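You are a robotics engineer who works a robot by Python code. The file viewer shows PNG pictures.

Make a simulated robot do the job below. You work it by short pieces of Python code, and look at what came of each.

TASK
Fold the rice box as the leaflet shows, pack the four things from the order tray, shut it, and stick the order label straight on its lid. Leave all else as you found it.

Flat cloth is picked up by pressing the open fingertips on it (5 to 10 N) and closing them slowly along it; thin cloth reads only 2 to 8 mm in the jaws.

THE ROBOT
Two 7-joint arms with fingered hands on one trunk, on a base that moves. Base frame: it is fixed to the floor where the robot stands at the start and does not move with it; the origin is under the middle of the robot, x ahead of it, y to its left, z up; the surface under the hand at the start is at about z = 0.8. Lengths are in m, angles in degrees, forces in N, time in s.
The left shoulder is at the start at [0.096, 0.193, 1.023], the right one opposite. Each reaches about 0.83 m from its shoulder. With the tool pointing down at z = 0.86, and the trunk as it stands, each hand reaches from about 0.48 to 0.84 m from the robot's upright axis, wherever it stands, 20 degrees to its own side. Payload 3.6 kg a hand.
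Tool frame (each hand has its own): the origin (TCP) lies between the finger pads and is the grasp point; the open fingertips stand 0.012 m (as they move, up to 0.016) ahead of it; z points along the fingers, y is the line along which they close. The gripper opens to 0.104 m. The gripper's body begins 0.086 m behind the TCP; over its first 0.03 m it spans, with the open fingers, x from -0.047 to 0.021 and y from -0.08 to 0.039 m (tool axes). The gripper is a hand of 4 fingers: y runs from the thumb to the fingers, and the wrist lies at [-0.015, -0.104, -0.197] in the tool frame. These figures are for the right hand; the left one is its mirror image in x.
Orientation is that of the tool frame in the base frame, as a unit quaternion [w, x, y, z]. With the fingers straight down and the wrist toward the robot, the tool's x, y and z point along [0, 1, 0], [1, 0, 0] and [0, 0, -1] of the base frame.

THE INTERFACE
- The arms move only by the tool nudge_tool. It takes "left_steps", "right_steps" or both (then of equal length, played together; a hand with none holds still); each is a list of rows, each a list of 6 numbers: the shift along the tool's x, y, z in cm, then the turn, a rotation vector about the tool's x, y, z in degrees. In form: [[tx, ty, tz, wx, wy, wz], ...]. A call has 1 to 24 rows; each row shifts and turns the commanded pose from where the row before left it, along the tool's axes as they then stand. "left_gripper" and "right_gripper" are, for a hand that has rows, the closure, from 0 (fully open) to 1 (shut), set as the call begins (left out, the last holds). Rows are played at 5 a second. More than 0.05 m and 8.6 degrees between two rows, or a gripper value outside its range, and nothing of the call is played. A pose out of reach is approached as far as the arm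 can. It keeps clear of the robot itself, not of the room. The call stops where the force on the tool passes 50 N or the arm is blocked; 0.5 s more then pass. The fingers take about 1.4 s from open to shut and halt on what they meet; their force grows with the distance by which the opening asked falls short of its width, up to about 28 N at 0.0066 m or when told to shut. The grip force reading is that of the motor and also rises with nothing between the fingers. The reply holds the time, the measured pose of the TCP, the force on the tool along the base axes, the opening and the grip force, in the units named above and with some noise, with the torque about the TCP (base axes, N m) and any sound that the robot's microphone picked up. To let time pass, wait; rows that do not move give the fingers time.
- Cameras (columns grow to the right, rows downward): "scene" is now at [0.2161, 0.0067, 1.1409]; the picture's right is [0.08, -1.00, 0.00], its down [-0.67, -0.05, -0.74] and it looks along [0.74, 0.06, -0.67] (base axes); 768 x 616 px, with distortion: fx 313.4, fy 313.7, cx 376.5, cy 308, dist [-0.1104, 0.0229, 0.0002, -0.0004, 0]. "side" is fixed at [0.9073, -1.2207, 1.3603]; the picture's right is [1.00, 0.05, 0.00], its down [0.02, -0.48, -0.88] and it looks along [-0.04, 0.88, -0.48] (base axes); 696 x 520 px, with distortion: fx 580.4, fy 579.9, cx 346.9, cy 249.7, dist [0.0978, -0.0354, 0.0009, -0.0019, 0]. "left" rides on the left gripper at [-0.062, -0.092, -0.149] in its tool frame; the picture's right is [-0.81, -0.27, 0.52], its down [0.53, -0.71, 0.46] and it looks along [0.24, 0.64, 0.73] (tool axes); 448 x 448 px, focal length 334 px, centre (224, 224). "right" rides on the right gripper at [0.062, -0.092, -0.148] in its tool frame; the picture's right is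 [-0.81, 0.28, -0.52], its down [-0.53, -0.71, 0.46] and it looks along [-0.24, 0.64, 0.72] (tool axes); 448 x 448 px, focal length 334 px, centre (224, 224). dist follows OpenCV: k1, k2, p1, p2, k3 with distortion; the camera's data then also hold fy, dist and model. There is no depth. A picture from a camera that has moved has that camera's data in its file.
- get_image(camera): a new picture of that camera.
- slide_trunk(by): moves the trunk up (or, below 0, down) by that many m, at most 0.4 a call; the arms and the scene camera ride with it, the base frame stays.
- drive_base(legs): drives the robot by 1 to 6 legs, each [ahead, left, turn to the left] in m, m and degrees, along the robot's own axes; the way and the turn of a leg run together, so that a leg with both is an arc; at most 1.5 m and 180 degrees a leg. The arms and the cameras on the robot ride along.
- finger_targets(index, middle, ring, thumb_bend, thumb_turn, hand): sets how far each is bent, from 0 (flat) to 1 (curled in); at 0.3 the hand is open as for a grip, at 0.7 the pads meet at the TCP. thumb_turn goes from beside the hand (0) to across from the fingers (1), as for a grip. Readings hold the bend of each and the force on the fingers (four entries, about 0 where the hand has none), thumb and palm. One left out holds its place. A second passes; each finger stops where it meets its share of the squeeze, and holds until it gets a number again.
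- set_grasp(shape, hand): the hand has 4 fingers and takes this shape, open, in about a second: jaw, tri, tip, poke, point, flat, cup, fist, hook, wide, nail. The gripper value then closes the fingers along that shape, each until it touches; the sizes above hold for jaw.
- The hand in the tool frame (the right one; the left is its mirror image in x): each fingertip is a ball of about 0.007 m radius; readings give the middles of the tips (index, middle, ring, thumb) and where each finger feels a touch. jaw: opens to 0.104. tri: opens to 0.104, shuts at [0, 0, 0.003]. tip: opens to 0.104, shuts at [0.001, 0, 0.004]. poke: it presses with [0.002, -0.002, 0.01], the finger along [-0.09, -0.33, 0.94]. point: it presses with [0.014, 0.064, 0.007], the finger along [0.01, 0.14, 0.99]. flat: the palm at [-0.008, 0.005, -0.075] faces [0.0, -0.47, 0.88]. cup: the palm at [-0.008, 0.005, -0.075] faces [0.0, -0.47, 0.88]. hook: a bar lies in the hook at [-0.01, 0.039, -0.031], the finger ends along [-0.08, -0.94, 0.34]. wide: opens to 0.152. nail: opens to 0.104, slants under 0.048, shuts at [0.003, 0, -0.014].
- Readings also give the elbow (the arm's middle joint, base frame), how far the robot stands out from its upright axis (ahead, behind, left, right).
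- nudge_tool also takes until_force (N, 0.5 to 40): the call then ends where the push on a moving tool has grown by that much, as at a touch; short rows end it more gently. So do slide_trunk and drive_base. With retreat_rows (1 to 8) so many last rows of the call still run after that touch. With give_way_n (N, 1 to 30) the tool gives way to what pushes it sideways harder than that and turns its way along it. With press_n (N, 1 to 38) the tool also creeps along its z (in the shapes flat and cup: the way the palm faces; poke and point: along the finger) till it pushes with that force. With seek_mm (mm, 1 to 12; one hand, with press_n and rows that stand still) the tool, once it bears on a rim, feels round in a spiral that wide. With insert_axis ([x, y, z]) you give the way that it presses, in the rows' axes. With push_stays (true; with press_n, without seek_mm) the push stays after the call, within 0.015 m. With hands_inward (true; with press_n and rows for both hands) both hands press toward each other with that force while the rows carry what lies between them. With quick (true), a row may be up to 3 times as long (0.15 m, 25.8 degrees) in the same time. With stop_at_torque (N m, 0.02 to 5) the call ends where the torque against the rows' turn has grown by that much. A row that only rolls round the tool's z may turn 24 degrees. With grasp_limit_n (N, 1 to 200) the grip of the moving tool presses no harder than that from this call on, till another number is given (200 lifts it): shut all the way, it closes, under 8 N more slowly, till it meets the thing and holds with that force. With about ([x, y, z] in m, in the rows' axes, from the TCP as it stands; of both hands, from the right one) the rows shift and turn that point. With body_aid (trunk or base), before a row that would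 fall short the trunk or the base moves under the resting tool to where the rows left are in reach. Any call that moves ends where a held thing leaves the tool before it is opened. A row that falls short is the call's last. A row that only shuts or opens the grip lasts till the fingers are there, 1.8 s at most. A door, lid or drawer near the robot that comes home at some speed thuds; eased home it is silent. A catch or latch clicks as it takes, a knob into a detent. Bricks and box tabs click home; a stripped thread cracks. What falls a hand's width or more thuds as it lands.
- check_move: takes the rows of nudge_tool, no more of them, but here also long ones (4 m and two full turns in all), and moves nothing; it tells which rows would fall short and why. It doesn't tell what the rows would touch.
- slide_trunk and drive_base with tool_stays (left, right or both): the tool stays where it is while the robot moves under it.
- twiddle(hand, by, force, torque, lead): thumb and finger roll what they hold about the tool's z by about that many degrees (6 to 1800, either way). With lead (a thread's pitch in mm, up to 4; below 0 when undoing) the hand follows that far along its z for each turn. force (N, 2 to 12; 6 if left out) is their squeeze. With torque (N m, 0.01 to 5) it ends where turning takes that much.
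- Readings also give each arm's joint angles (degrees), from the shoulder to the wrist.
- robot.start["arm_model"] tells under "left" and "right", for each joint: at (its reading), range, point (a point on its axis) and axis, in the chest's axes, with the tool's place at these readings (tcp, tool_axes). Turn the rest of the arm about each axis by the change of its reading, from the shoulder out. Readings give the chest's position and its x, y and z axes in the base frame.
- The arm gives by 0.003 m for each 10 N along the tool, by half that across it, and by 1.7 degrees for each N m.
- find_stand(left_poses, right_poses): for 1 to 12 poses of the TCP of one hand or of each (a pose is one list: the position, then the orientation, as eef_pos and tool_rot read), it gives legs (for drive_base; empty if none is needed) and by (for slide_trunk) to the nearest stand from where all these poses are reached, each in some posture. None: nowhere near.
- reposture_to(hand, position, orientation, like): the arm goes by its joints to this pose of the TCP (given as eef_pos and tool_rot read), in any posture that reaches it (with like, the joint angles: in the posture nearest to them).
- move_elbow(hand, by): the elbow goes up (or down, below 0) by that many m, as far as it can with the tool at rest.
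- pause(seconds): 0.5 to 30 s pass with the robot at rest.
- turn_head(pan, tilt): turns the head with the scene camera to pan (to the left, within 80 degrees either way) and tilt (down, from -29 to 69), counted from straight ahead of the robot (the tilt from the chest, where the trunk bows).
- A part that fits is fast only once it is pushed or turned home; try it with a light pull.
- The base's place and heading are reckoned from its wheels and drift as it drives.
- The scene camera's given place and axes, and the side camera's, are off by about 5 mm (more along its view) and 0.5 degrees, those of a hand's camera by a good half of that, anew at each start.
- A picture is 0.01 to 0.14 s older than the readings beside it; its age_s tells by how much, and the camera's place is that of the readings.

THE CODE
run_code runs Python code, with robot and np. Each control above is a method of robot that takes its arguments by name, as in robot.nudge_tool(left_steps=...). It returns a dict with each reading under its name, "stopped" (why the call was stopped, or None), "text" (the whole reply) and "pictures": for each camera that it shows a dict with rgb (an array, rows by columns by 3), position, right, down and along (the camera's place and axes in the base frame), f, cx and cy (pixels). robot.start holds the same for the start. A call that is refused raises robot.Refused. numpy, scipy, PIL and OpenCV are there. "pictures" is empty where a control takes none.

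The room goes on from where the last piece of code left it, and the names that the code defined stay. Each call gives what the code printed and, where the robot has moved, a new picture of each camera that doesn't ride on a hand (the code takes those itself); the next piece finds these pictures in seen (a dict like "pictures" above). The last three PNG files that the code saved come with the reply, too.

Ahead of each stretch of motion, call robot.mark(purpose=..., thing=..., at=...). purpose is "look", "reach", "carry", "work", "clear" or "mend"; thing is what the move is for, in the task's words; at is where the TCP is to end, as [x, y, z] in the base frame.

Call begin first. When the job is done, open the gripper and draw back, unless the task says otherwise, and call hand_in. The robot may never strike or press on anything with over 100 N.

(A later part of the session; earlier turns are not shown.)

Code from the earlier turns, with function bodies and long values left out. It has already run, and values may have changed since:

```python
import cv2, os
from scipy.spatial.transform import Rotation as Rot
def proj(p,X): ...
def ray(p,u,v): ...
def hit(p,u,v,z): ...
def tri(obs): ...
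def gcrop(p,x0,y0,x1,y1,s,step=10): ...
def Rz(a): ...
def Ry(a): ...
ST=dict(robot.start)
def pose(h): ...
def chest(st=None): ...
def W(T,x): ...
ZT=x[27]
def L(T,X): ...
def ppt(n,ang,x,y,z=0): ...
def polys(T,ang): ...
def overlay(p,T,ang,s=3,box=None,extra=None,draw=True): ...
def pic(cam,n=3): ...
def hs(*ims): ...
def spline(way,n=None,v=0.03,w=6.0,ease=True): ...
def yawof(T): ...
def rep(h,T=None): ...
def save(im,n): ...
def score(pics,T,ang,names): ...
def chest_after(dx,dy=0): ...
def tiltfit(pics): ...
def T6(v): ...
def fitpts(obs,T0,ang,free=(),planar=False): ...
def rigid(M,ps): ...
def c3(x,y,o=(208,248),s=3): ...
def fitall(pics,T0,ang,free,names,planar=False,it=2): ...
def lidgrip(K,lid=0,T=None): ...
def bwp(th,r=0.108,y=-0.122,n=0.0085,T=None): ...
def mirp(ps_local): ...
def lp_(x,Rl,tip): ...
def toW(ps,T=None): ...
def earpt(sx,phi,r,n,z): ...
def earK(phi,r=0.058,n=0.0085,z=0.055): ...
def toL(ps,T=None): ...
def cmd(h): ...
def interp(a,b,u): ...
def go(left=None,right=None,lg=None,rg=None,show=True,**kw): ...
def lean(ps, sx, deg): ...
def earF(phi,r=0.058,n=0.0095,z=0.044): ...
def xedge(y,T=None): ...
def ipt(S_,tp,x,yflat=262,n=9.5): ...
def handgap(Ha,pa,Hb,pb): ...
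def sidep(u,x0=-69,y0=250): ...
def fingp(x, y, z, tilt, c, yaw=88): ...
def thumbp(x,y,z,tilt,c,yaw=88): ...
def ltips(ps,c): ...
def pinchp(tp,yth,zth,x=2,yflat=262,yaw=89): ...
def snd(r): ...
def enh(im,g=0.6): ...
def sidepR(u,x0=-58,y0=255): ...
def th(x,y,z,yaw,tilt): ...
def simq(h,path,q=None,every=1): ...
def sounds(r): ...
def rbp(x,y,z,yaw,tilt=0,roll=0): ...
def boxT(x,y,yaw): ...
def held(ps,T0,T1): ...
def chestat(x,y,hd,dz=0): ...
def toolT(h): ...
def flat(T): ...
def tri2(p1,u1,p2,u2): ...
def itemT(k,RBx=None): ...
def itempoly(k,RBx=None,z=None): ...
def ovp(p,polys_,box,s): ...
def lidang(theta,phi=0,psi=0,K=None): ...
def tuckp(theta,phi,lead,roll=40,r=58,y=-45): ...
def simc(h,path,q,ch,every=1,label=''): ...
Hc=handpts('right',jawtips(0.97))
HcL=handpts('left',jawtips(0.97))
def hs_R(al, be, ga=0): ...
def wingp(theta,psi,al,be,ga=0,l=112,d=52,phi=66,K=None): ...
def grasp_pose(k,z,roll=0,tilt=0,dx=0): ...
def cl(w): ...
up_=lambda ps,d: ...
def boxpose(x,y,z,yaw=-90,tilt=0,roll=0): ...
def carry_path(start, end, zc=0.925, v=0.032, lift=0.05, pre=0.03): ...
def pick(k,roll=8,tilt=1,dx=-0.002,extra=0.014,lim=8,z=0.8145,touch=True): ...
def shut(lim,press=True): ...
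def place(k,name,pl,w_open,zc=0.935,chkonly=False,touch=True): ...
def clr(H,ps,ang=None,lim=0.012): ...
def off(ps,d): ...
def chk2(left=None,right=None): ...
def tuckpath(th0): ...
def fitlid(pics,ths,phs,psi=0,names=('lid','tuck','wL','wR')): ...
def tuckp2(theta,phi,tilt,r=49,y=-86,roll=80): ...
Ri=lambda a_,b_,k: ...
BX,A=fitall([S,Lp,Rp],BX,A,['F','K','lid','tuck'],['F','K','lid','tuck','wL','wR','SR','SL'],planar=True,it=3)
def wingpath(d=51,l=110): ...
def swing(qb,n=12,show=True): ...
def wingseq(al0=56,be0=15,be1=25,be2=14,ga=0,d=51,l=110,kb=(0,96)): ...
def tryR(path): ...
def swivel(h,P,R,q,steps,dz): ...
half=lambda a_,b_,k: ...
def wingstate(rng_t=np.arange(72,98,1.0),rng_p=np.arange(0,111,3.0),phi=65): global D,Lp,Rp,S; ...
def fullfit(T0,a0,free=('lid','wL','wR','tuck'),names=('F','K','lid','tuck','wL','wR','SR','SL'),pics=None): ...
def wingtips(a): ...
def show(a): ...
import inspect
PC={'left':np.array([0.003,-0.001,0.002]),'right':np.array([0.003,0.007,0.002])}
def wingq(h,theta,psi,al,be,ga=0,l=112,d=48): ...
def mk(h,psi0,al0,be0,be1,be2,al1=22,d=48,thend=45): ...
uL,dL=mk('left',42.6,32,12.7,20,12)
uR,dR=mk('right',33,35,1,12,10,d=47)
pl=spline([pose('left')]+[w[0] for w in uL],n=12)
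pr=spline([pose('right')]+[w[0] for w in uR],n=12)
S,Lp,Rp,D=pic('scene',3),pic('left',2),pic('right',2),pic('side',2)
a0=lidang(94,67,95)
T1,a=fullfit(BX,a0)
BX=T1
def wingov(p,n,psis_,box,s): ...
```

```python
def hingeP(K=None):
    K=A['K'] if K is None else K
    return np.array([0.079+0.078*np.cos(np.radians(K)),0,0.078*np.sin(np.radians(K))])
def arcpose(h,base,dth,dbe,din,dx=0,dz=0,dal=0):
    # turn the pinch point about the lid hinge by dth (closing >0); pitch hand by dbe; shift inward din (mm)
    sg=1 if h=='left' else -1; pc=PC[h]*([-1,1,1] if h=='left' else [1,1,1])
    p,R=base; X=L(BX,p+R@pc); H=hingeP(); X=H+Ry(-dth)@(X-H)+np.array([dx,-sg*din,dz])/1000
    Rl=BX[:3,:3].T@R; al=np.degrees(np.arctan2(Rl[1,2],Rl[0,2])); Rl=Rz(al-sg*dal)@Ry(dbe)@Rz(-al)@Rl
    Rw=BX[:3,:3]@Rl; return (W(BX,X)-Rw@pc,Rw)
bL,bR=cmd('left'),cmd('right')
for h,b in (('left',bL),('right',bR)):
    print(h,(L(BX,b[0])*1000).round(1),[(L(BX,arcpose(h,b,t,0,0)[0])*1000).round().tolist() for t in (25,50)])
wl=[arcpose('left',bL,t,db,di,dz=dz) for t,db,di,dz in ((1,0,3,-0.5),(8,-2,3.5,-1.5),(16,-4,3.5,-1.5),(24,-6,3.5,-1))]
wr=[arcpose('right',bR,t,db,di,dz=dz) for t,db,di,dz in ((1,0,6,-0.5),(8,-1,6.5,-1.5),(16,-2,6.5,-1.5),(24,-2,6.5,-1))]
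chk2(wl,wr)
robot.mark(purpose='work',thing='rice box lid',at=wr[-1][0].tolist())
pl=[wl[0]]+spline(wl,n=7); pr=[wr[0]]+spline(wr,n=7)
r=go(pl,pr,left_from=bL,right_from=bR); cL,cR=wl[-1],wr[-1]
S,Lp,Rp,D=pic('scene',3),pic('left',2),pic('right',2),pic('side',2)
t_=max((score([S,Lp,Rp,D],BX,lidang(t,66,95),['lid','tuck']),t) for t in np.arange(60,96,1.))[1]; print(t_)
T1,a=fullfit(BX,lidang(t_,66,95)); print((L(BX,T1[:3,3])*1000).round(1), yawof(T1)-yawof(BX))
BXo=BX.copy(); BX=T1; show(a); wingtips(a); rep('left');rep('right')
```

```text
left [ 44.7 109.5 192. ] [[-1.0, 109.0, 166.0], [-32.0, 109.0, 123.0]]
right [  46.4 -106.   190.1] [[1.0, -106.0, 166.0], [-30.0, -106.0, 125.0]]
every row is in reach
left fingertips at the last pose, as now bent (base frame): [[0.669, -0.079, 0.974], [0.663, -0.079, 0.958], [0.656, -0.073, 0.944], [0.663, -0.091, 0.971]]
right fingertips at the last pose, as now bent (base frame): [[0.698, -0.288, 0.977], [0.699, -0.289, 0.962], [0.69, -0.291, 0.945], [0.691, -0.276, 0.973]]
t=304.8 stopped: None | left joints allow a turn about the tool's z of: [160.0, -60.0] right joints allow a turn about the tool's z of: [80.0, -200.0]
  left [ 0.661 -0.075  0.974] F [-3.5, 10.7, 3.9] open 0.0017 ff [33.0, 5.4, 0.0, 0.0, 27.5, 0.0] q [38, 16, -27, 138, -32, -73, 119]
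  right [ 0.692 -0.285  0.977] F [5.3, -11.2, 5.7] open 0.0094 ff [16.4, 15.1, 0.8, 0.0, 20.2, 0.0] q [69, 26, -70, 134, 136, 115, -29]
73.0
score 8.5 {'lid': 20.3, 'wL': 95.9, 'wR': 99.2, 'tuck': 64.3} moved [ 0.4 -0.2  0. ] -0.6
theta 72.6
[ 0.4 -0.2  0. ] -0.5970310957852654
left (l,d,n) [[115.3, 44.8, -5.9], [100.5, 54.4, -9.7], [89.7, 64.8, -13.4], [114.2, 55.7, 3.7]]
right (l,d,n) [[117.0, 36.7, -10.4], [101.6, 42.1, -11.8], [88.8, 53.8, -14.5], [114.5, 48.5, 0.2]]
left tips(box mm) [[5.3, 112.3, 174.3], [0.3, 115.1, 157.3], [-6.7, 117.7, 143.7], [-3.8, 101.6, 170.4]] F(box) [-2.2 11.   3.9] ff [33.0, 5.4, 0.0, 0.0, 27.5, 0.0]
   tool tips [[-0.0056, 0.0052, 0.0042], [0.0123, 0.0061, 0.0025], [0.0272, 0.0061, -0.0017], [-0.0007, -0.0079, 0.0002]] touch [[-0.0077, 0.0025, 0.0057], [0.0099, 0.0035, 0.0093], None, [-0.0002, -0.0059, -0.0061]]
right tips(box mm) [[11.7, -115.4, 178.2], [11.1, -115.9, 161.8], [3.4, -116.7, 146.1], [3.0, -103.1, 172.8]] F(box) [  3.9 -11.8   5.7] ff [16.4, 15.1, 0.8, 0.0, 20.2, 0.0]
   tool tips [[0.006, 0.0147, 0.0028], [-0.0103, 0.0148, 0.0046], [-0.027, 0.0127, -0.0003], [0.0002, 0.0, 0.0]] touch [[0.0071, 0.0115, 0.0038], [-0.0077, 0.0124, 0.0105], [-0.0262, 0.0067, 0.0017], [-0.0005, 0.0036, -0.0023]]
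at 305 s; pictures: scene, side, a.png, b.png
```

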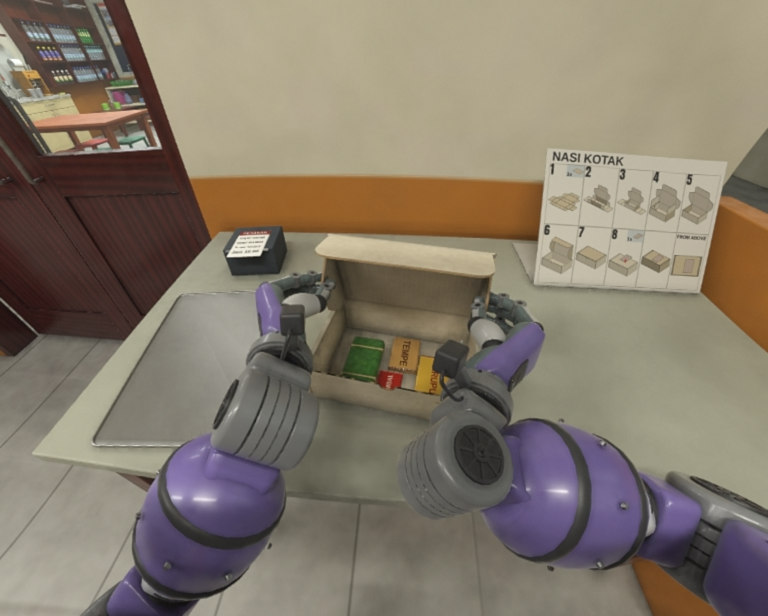

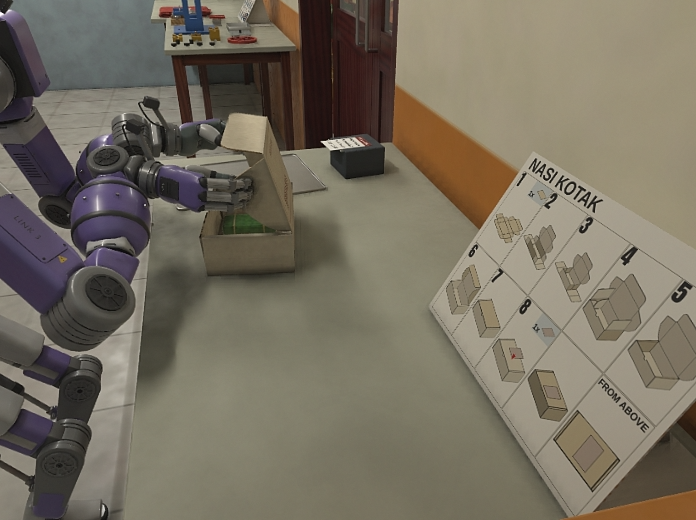

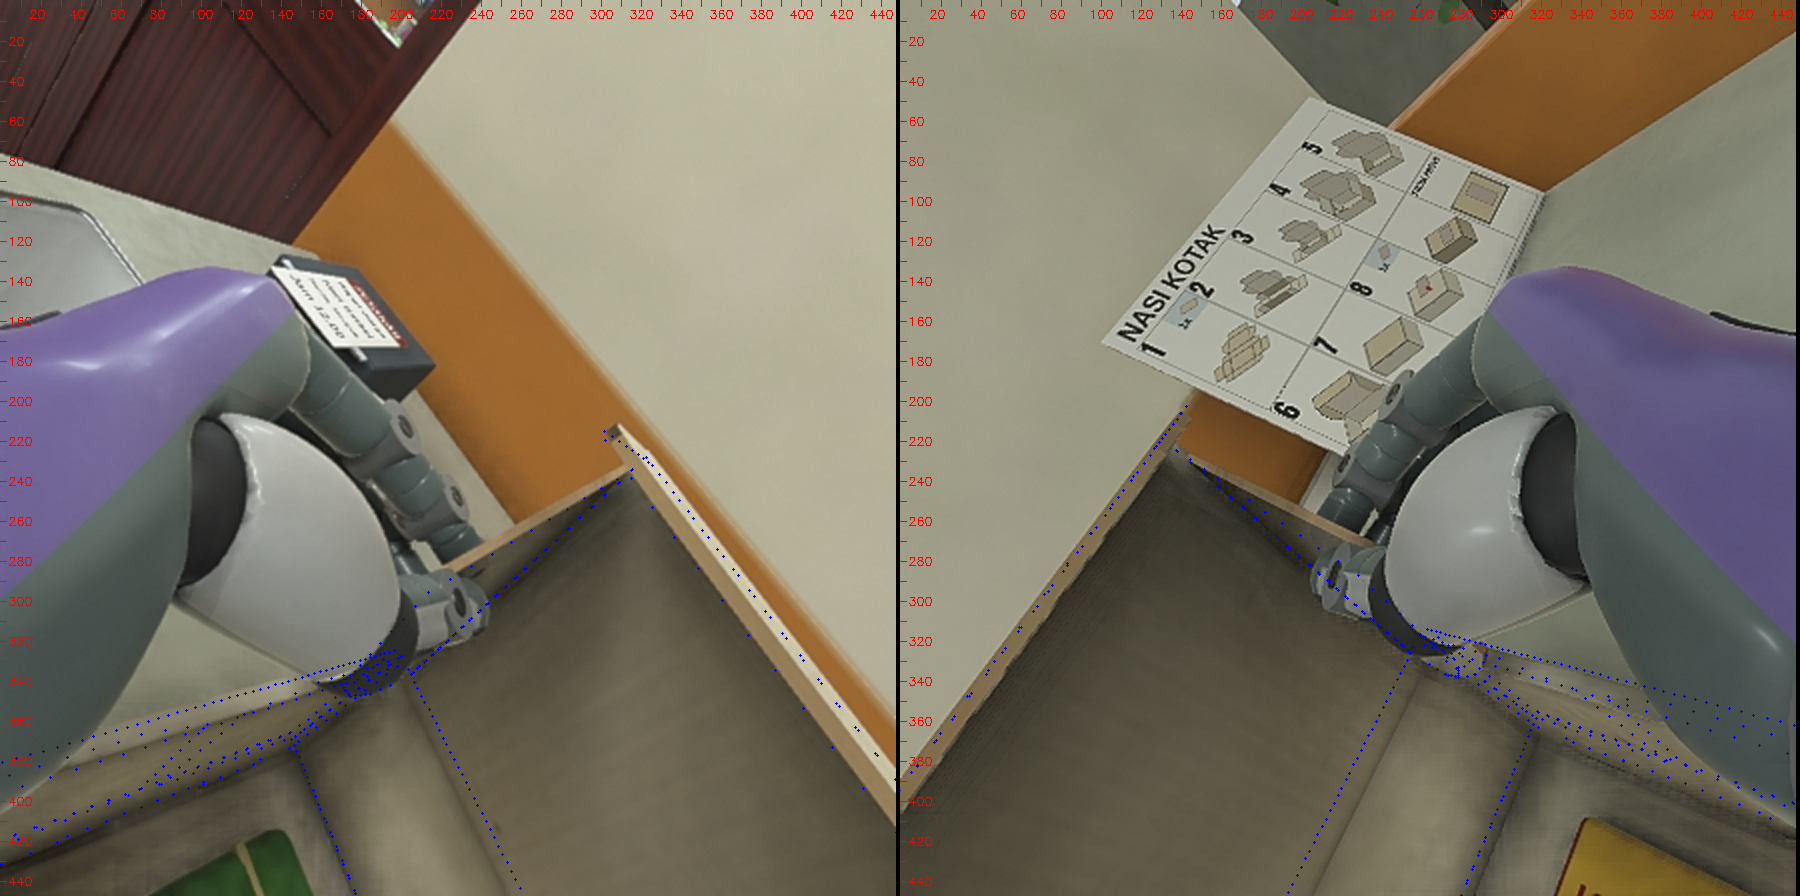

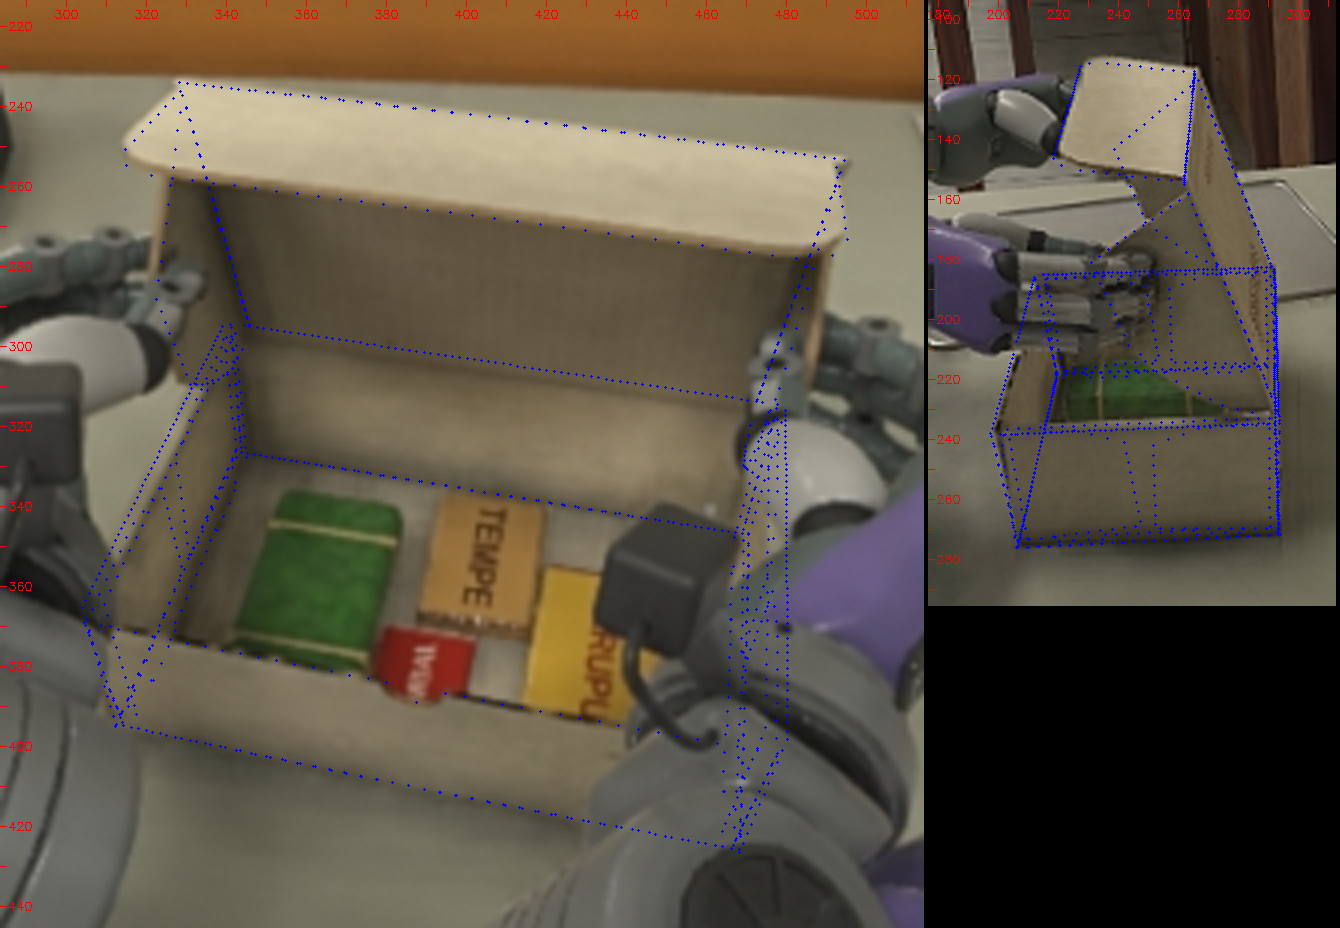

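```python
save(hs(wingov(Lp,'wL',[90,96],(120,260,280,400),5),wingov(Rp,'wR',[90,96],(200,250,360,390),5)),'a.png')
save(hs(gcrop(S,305,255,375,345,9),gcrop(S,440,270,510,360,9)),'b.png')
save(gcrop(D,200,160,310,260,10),'c.png')
```

```text
at 305 s; pictures: a.png, b.png, c.png
```

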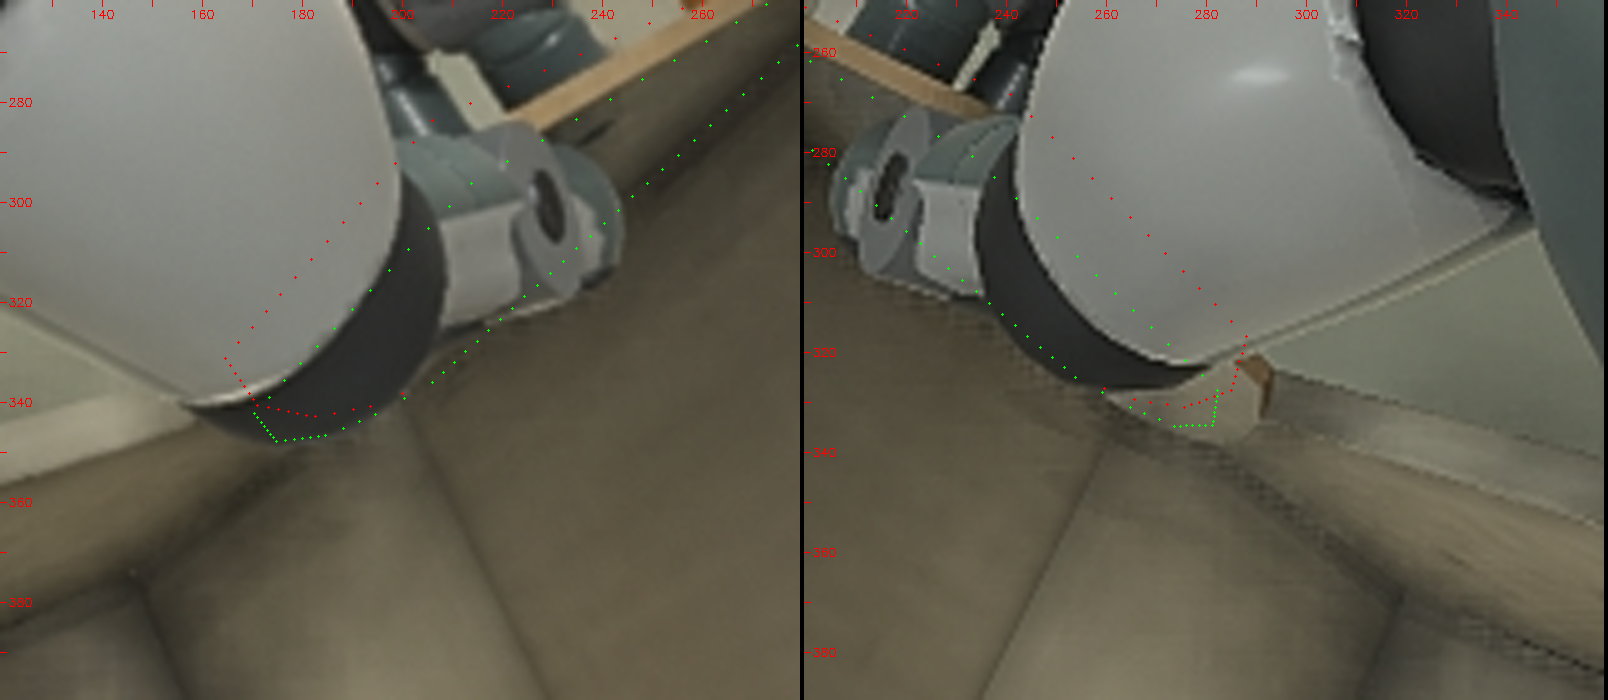

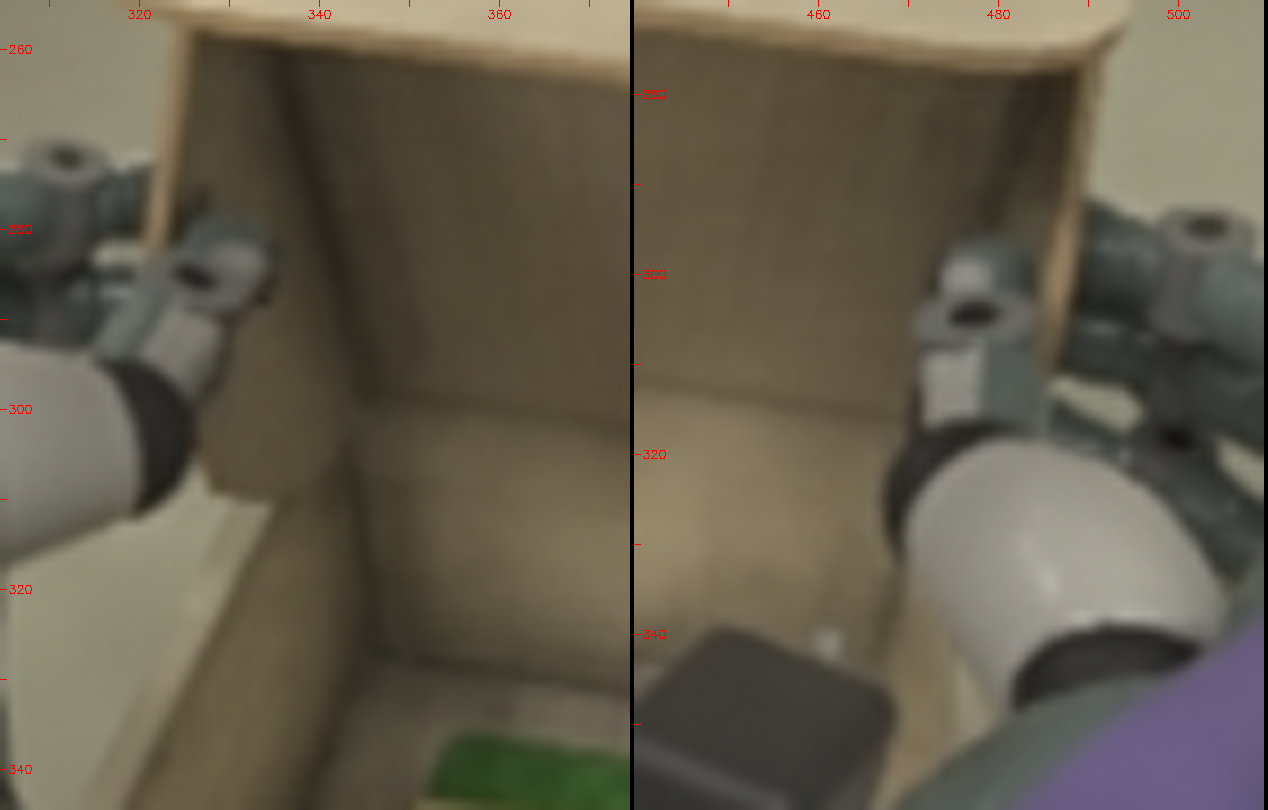

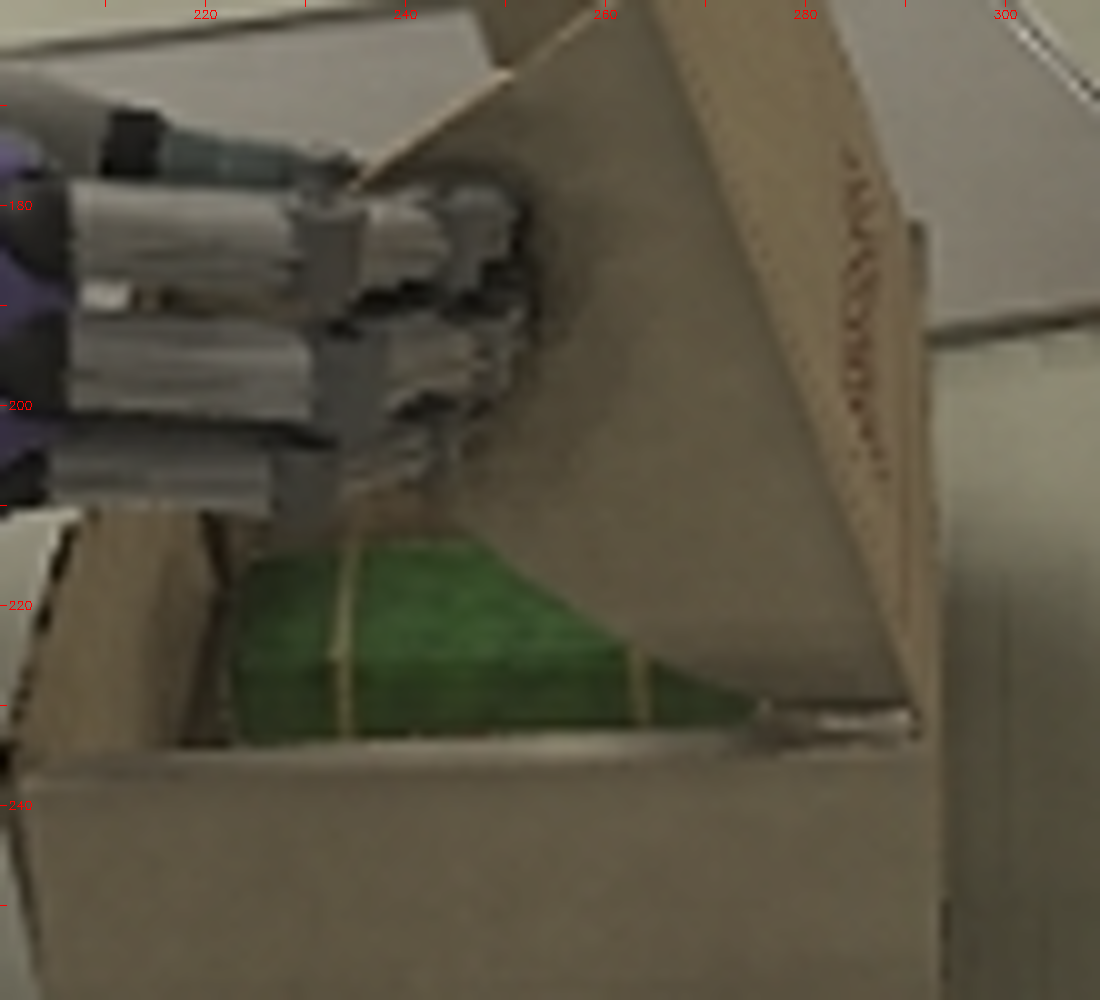

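```python
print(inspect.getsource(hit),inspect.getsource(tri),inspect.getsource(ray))
Rp=pic('right',4); Lp=pic('left',4)
def en(im,g=0.7):
    x=im.astype(np.float32); lo,hi=np.percentile(x,1),np.percentile(x,99.5); return (np.clip((x-lo)/(hi-lo),0,1)**g*255).astype(np.uint8)
save(en(gcrop(Rp,255,300,345,370,16)),'a.png')
print('cam R',(L(BX,Rp['position'])*1000).round(),'cam L',(L(BX,Lp['position'])*1000).round())
save(overlay(Rp,BX,{**a,'wR':92},6,(240,290,448,420)),'b.png')
```

```text
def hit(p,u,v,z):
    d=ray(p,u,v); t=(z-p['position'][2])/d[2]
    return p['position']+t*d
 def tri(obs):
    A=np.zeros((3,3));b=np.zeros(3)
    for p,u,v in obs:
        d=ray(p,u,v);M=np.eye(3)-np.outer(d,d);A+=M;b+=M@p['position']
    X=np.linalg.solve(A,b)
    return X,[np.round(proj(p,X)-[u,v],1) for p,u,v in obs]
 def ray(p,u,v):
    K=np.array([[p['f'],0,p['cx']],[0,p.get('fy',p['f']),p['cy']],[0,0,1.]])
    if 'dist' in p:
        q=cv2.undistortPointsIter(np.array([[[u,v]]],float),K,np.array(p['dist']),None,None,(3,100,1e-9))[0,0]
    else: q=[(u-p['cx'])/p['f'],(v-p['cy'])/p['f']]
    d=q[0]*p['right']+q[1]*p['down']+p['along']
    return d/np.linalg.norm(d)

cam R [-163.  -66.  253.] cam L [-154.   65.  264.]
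at 305 s; pictures: a.png, b.png
```

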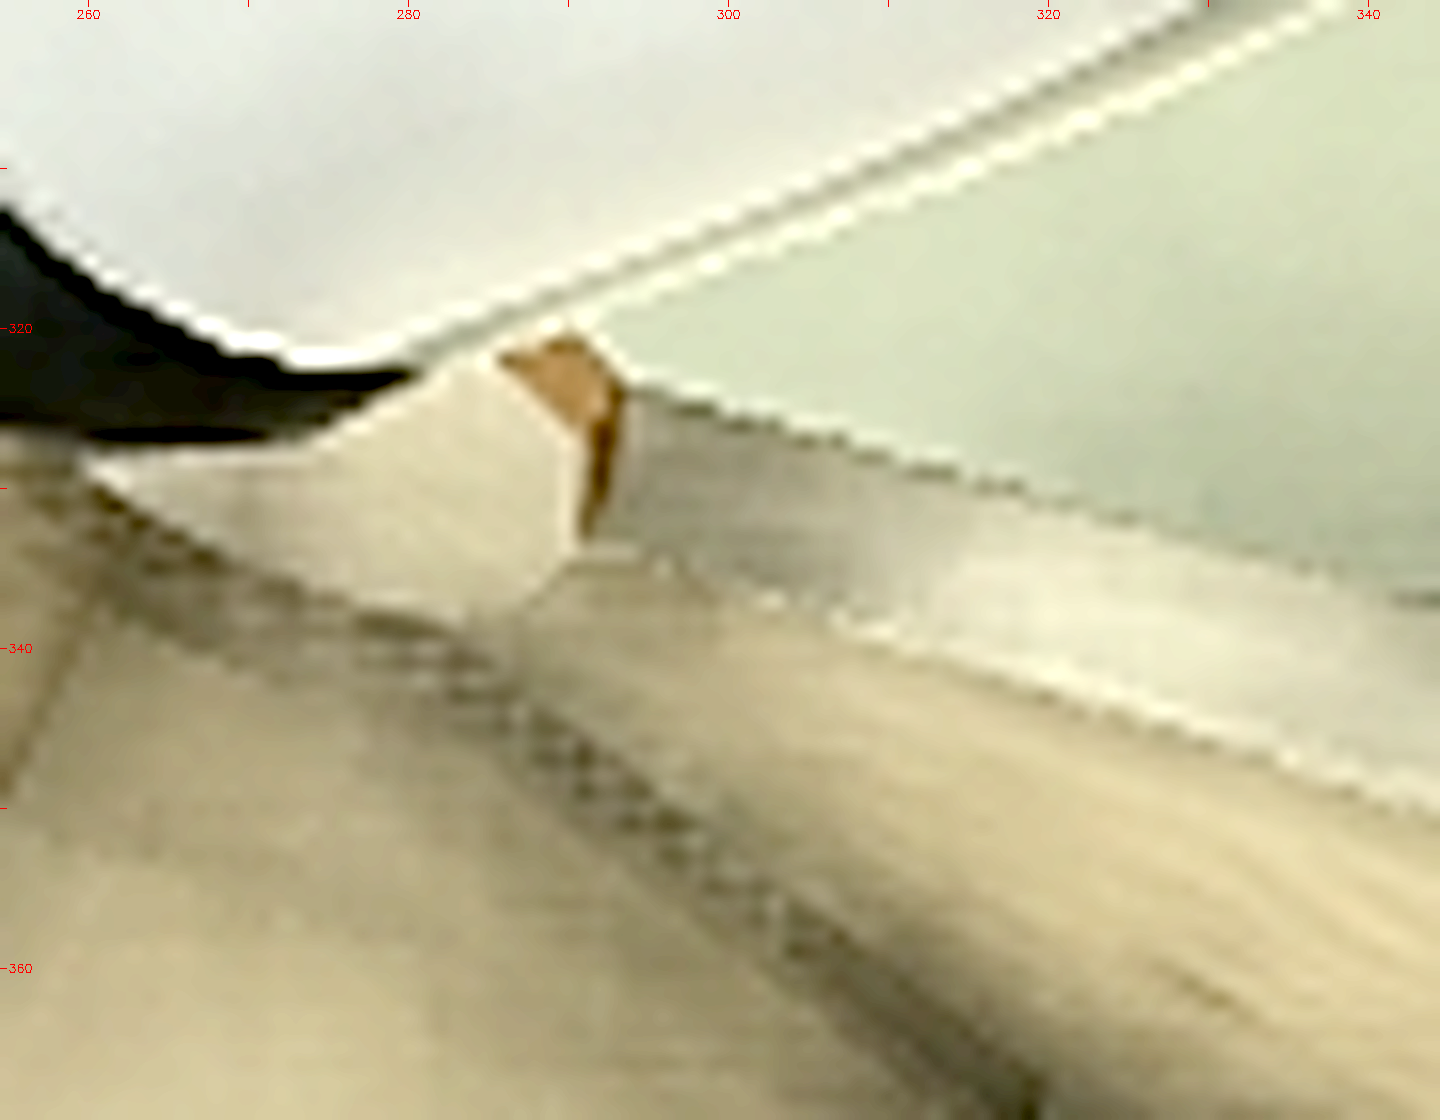

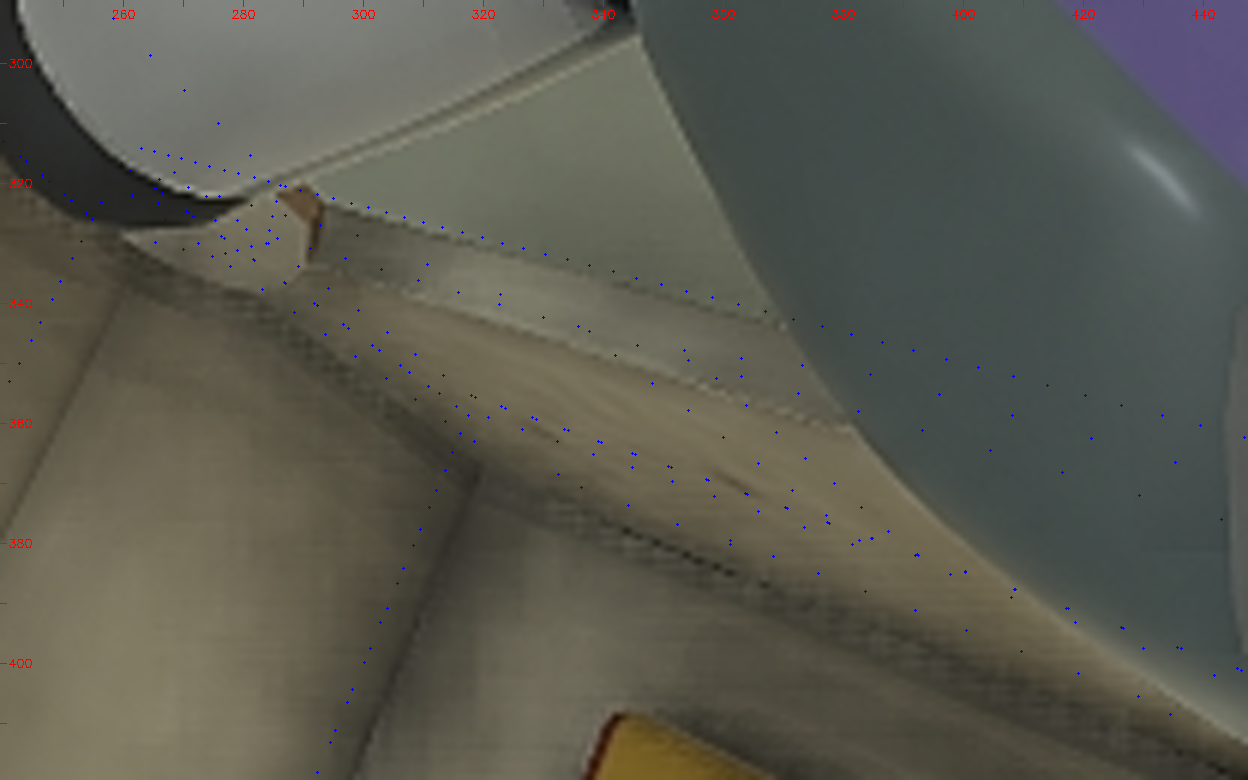

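```python
for nm,uv in [('wall in',(303,336.8)),('wall in',(340,348.5)),('wall in',(375,359.5)),('wall out',(300,325)),('wall out',(340,336.3))]:
    print(nm,[(L(BX,hit(Rp,*uv,ZT+z))*1000).round(1).tolist() for z in (0.078,0.081)])
def hitx(p,u,v,x):
    o=L(BX,p['position']); d=BX[:3,:3].T@ray(p,u,v); return (o+d*(x-o[0])/d[0])*1000
for (l,d),uvs in [((38,52),[(290.3,327),(293.5,323.5)]),((15,31),[(290.3,334.5),(292,333)]),((5,15),[(284,339)])]:
    X=ppt('wR',{**a,'wR':92},157+l,-(111+d)); print((l,d),(X*1000).round(1),proj(Rp,W(BX,X)).round(1))
    for uv in uvs: print('    ',hitx(Rp,*uv,X[0]).round(1),(L(BX,hit(Rp,*uv,ZT+X[2]))*1000).round(1))
print(a)
```

```text
wall in [[24.8, -114.3, 77.9], [21.6, -113.5, 80.9]]
wall in [[-9.1, -114.1, 77.9], [-11.8, -113.3, 80.9]]
wall in [[-34.4, -114.0, 77.9], [-36.6, -113.2, 80.9]]
wall out [[32.7, -122.2, 77.9], [29.3, -121.2, 80.9]]
wall out [[-5.5, -121.8, 77.9], [-8.2, -120.8, 80.9]]
(38, 52) [  21.9 -109.2   98.6] [283.8 330. ]
     [  21.9 -113.7   94.6] [  17.4 -112.5   98.5]
     [  21.9 -117.1   93.4] [  16.  -115.4   98.5]
(15, 31) [  48.9 -109.9   82.9] [275.  332.2]
     [  48.9 -115.8   68.4] [  32.2 -111.8   82.9]
     [  48.9 -117.6   67.5] [  31.3 -113.3   82.9]
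(5, 15) [  67.1 -110.5   78.2] [265.4 330. ]
     [  67.1 -113.6   56.6] [  41.9 -108.4   78.1]
{'F': np.float64(84.90880920793045), 'K': np.float64(87.1239317482032), 'lid': np.float64(20.306190545195797), 'eKR': 90, 'eFR': 90, 'eKL': 90, 'eFL': 90, 'SL': 90, 'TL': 90, 'IL': 90, 'SR': 90, 'TR': 90, 'IR': 90, 'tuck': np.float64(64.31178581862038), 'wL': np.float64(95.85682786981619), 'wR': np.float64(99.22170909813701)}
at 305 s; pictures: none, as the robot has not moved
```

```python
D=pic('side',6)
save(en(gcrop(D,235,200,300,245,20)),'a.png')
def hity(p,u,v,y):
    o=L(BX,p['position']); d=BX[:3,:3].T@ray(p,u,v); return (o+d*(y-o[1])/d[1])*1000
for uv in [(247,213.5),(256,220),(266,226),(276,230),(290,230.5)]: print(uv,hity(D,*uv,-0.114).round(1))
print('wall top',[hity(D,*uv,-0.114).round(1) for uv in [(250,232.8),(220,234)]],[hity(D,*uv,-0.124).round(1) for uv in [(250,236.3),(220,237.5)]])
for y in (-0.110,-0.112,-0.114):
    print(y,[hity(Rp,*uv,y).round(1)[[0,2]].tolist() for uv in [(286,322),(290.3,327),(290.3,334.5),(284,339),(272,335),(260,329)]])
```

```text
(247, 213.5) [   3.3 -114.   118.9]
(256, 220) [  17.9 -114.   105.5]
(266, 226) [  34.6 -114.    92.8]
(276, 230) [  51.8 -114.    84. ]
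(290, 230.5) [  76.8 -114.    81.8]
wall top [array([   5.4, -114. ,   80.5]), array([ -47.3, -114. ,   80.6])] [array([   5.7, -124. ,   78.6]), array([ -46.5, -124. ,   78.7])]
-0.11 [[4.4, 114.4], [7.8, 106.7], [24.5, 89.6], [49.7, 71.5], [65.3, 71.3], [75.0, 77.6]]
-0.112 [[12.0, 108.1], [15.6, 100.1], [33.0, 82.2], [59.3, 63.3], [75.6, 63.1], [85.7, 69.7]]
-0.114 [[19.6, 101.9], [23.3, 93.5], [41.4, 74.8], [68.8, 55.1], [85.9, 54.9], [96.5, 61.8]]
at 305 s; pictures: a.png
```

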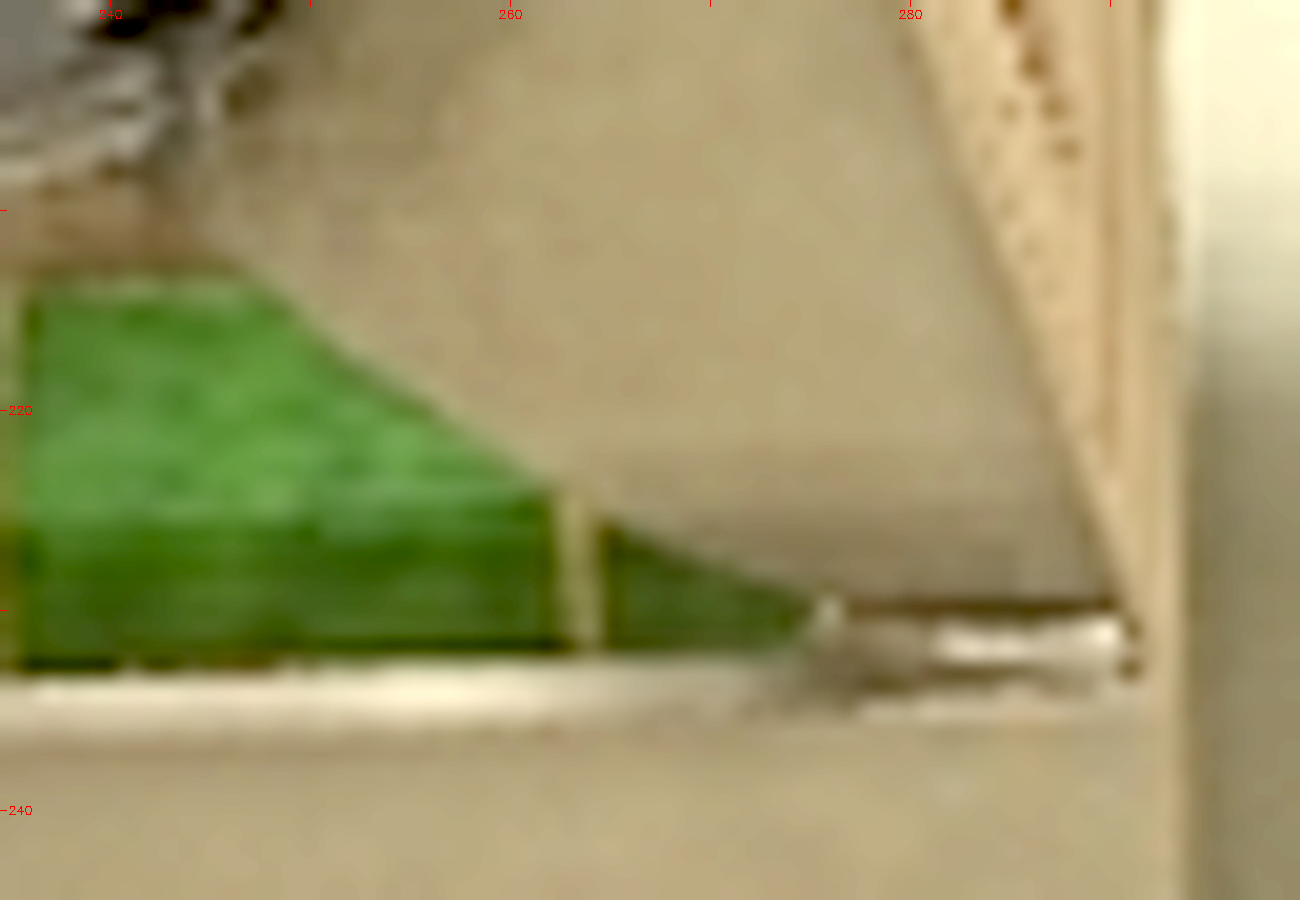

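```python
wl=[arcpose('left',cL,t,db,0,dx=dx) for t,db,dx in ((9,-0.5,0.5),(18,-1,1),(26.5,-2,1))]
wr=[arcpose('right',cR,t,db,di,dx=dx) for t,db,di,dx in ((9,0,0.5,-0.5),(18,0.5,0.5,-1),(26.5,1,0.5,-1))]
chk2(wl,wr)
ang=lidang(46,65,95)
print(clr(HcL,wl[-1],ang),clr(Hc,wr[-1],ang))
robot.mark(purpose='work',thing='rice box lid',at=wr[-1][0].tolist())
pl=spline([cL]+wl,n=8); pr=spline([cR]+wr,n=8)
r=go(pl,pr,left_from=cL,right_from=cR); cL,cR=wl[-1],wr[-1]
S,Lp,Rp,D=pic('scene',3),pic('left',2),pic('right',2),pic('side',3)
t_=max((score([S,Lp,Rp,D],BX,lidang(t,65,95),['lid','tuck']),t) for t in np.arange(36,76,1.))[1]; print(t_)
T1,a=fullfit(BX,lidang(t_,65,95)); print((L(BX,T1[:3,3])*1000).round(1), yawof(T1)-yawof(BX))
BXo=BX.copy(); BX=T1; show(a); wingtips(a); rep('left');rep('right')
```

```text
every row is in reach
left fingertips at the last pose, as now bent (base frame): [[0.638, -0.083, 0.926], [0.633, -0.082, 0.908], [0.625, -0.08, 0.895], [0.63, -0.095, 0.92]]
right fingertips at the last pose, as now bent (base frame): [[0.665, -0.291, 0.928], [0.664, -0.292, 0.911], [0.656, -0.294, 0.897], [0.656, -0.28, 0.923]]
{'midD-wL': -6, 'ringD-wL': -6, 'idxD-wL': -3, 'thD-wL': 2} {'midD-wR': -7, 'idxD-wR': -7, 'ringD-wR': -5, 'idxM-wR': 5}
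t=306.9 stopped: None | left joints allow a turn about the tool's z of: [210.0, -90.0] right joints allow a turn about the tool's z of: [70.0, -190.0]
  left [ 0.629 -0.081  0.928] F [-4.8, 9.8, 6.9] open 0.0011 ff [30.1, 4.8, 0.0, 0.0, 25.5, 0.0] q [25, 18, -28, 138, -41, -62, 128]
  right [ 0.657 -0.285  0.931] F [0.6, -8.2, 2.0] open 0.0098 ff [12.9, 14.1, 0.4, 0.0, 19.8, 0.0] q [51, 23, -65, 133, 122, 105, -33]
47.0
score 8.2 {'lid': 45.7, 'wL': 93.7, 'wR': 99.1, 'tuck': 63.7} moved [0.4 1.6 0. ] -0.18
theta 47.2
[0.4 1.6 0. ] -0.1825194814530109
left (l,d,n) [[112.6, 45.2, -2.6], [102.9, 62.1, -4.4], [97.3, 76.1, -7.6], [115.6, 57.3, 9.2]]
right (l,d,n) [[112.0, 39.4, -8.2], [100.7, 52.4, -10.2], [95.9, 69.2, -11.3], [114.5, 51.3, 3.2]]
left tips(box mm) [[-26.9, 110.6, 129.7], [-32.7, 111.3, 111.0], [-39.3, 113.7, 97.2], [-37.2, 98.0, 124.3]] F(box) [-3.6 10.3  6.9] ff [30.1, 4.8, 0.0, 0.0, 25.5, 0.0]
   tool tips [[-0.0071, 0.0074, 0.0045], [0.0123, 0.0061, 0.0025], [0.0272, 0.0061, -0.0017], [-0.0007, -0.0079, 0.0002]] touch [[-0.0085, 0.0045, 0.0065], [0.0084, 0.0026, 0.0084], None, [0.0, -0.0048, -0.0045]]
right tips(box mm) [[-22.7, -112.9, 132.7], [-24.7, -112.8, 115.5], [-33.7, -111.3, 100.6], [-31.7, -99.8, 127.7]] F(box) [-0.4 -8.2  2. ] ff [12.9, 14.1, 0.4, 0.0, 19.8, 0.0]
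   tool tips [[0.006, 0.0147, 0.0028], [-0.0113, 0.0137, 0.0041], [-0.0273, 0.0088, -0.0009], [0.0006, -0.0009, 0.0003]] touch [[0.0072, 0.0125, 0.0057], [-0.0079, 0.0119, 0.0103], [-0.0258, 0.0028, 0.0003], [0.0002, 0.002, -0.0037]]
at 307 s; pictures: scene, side, a.png, b.png
```

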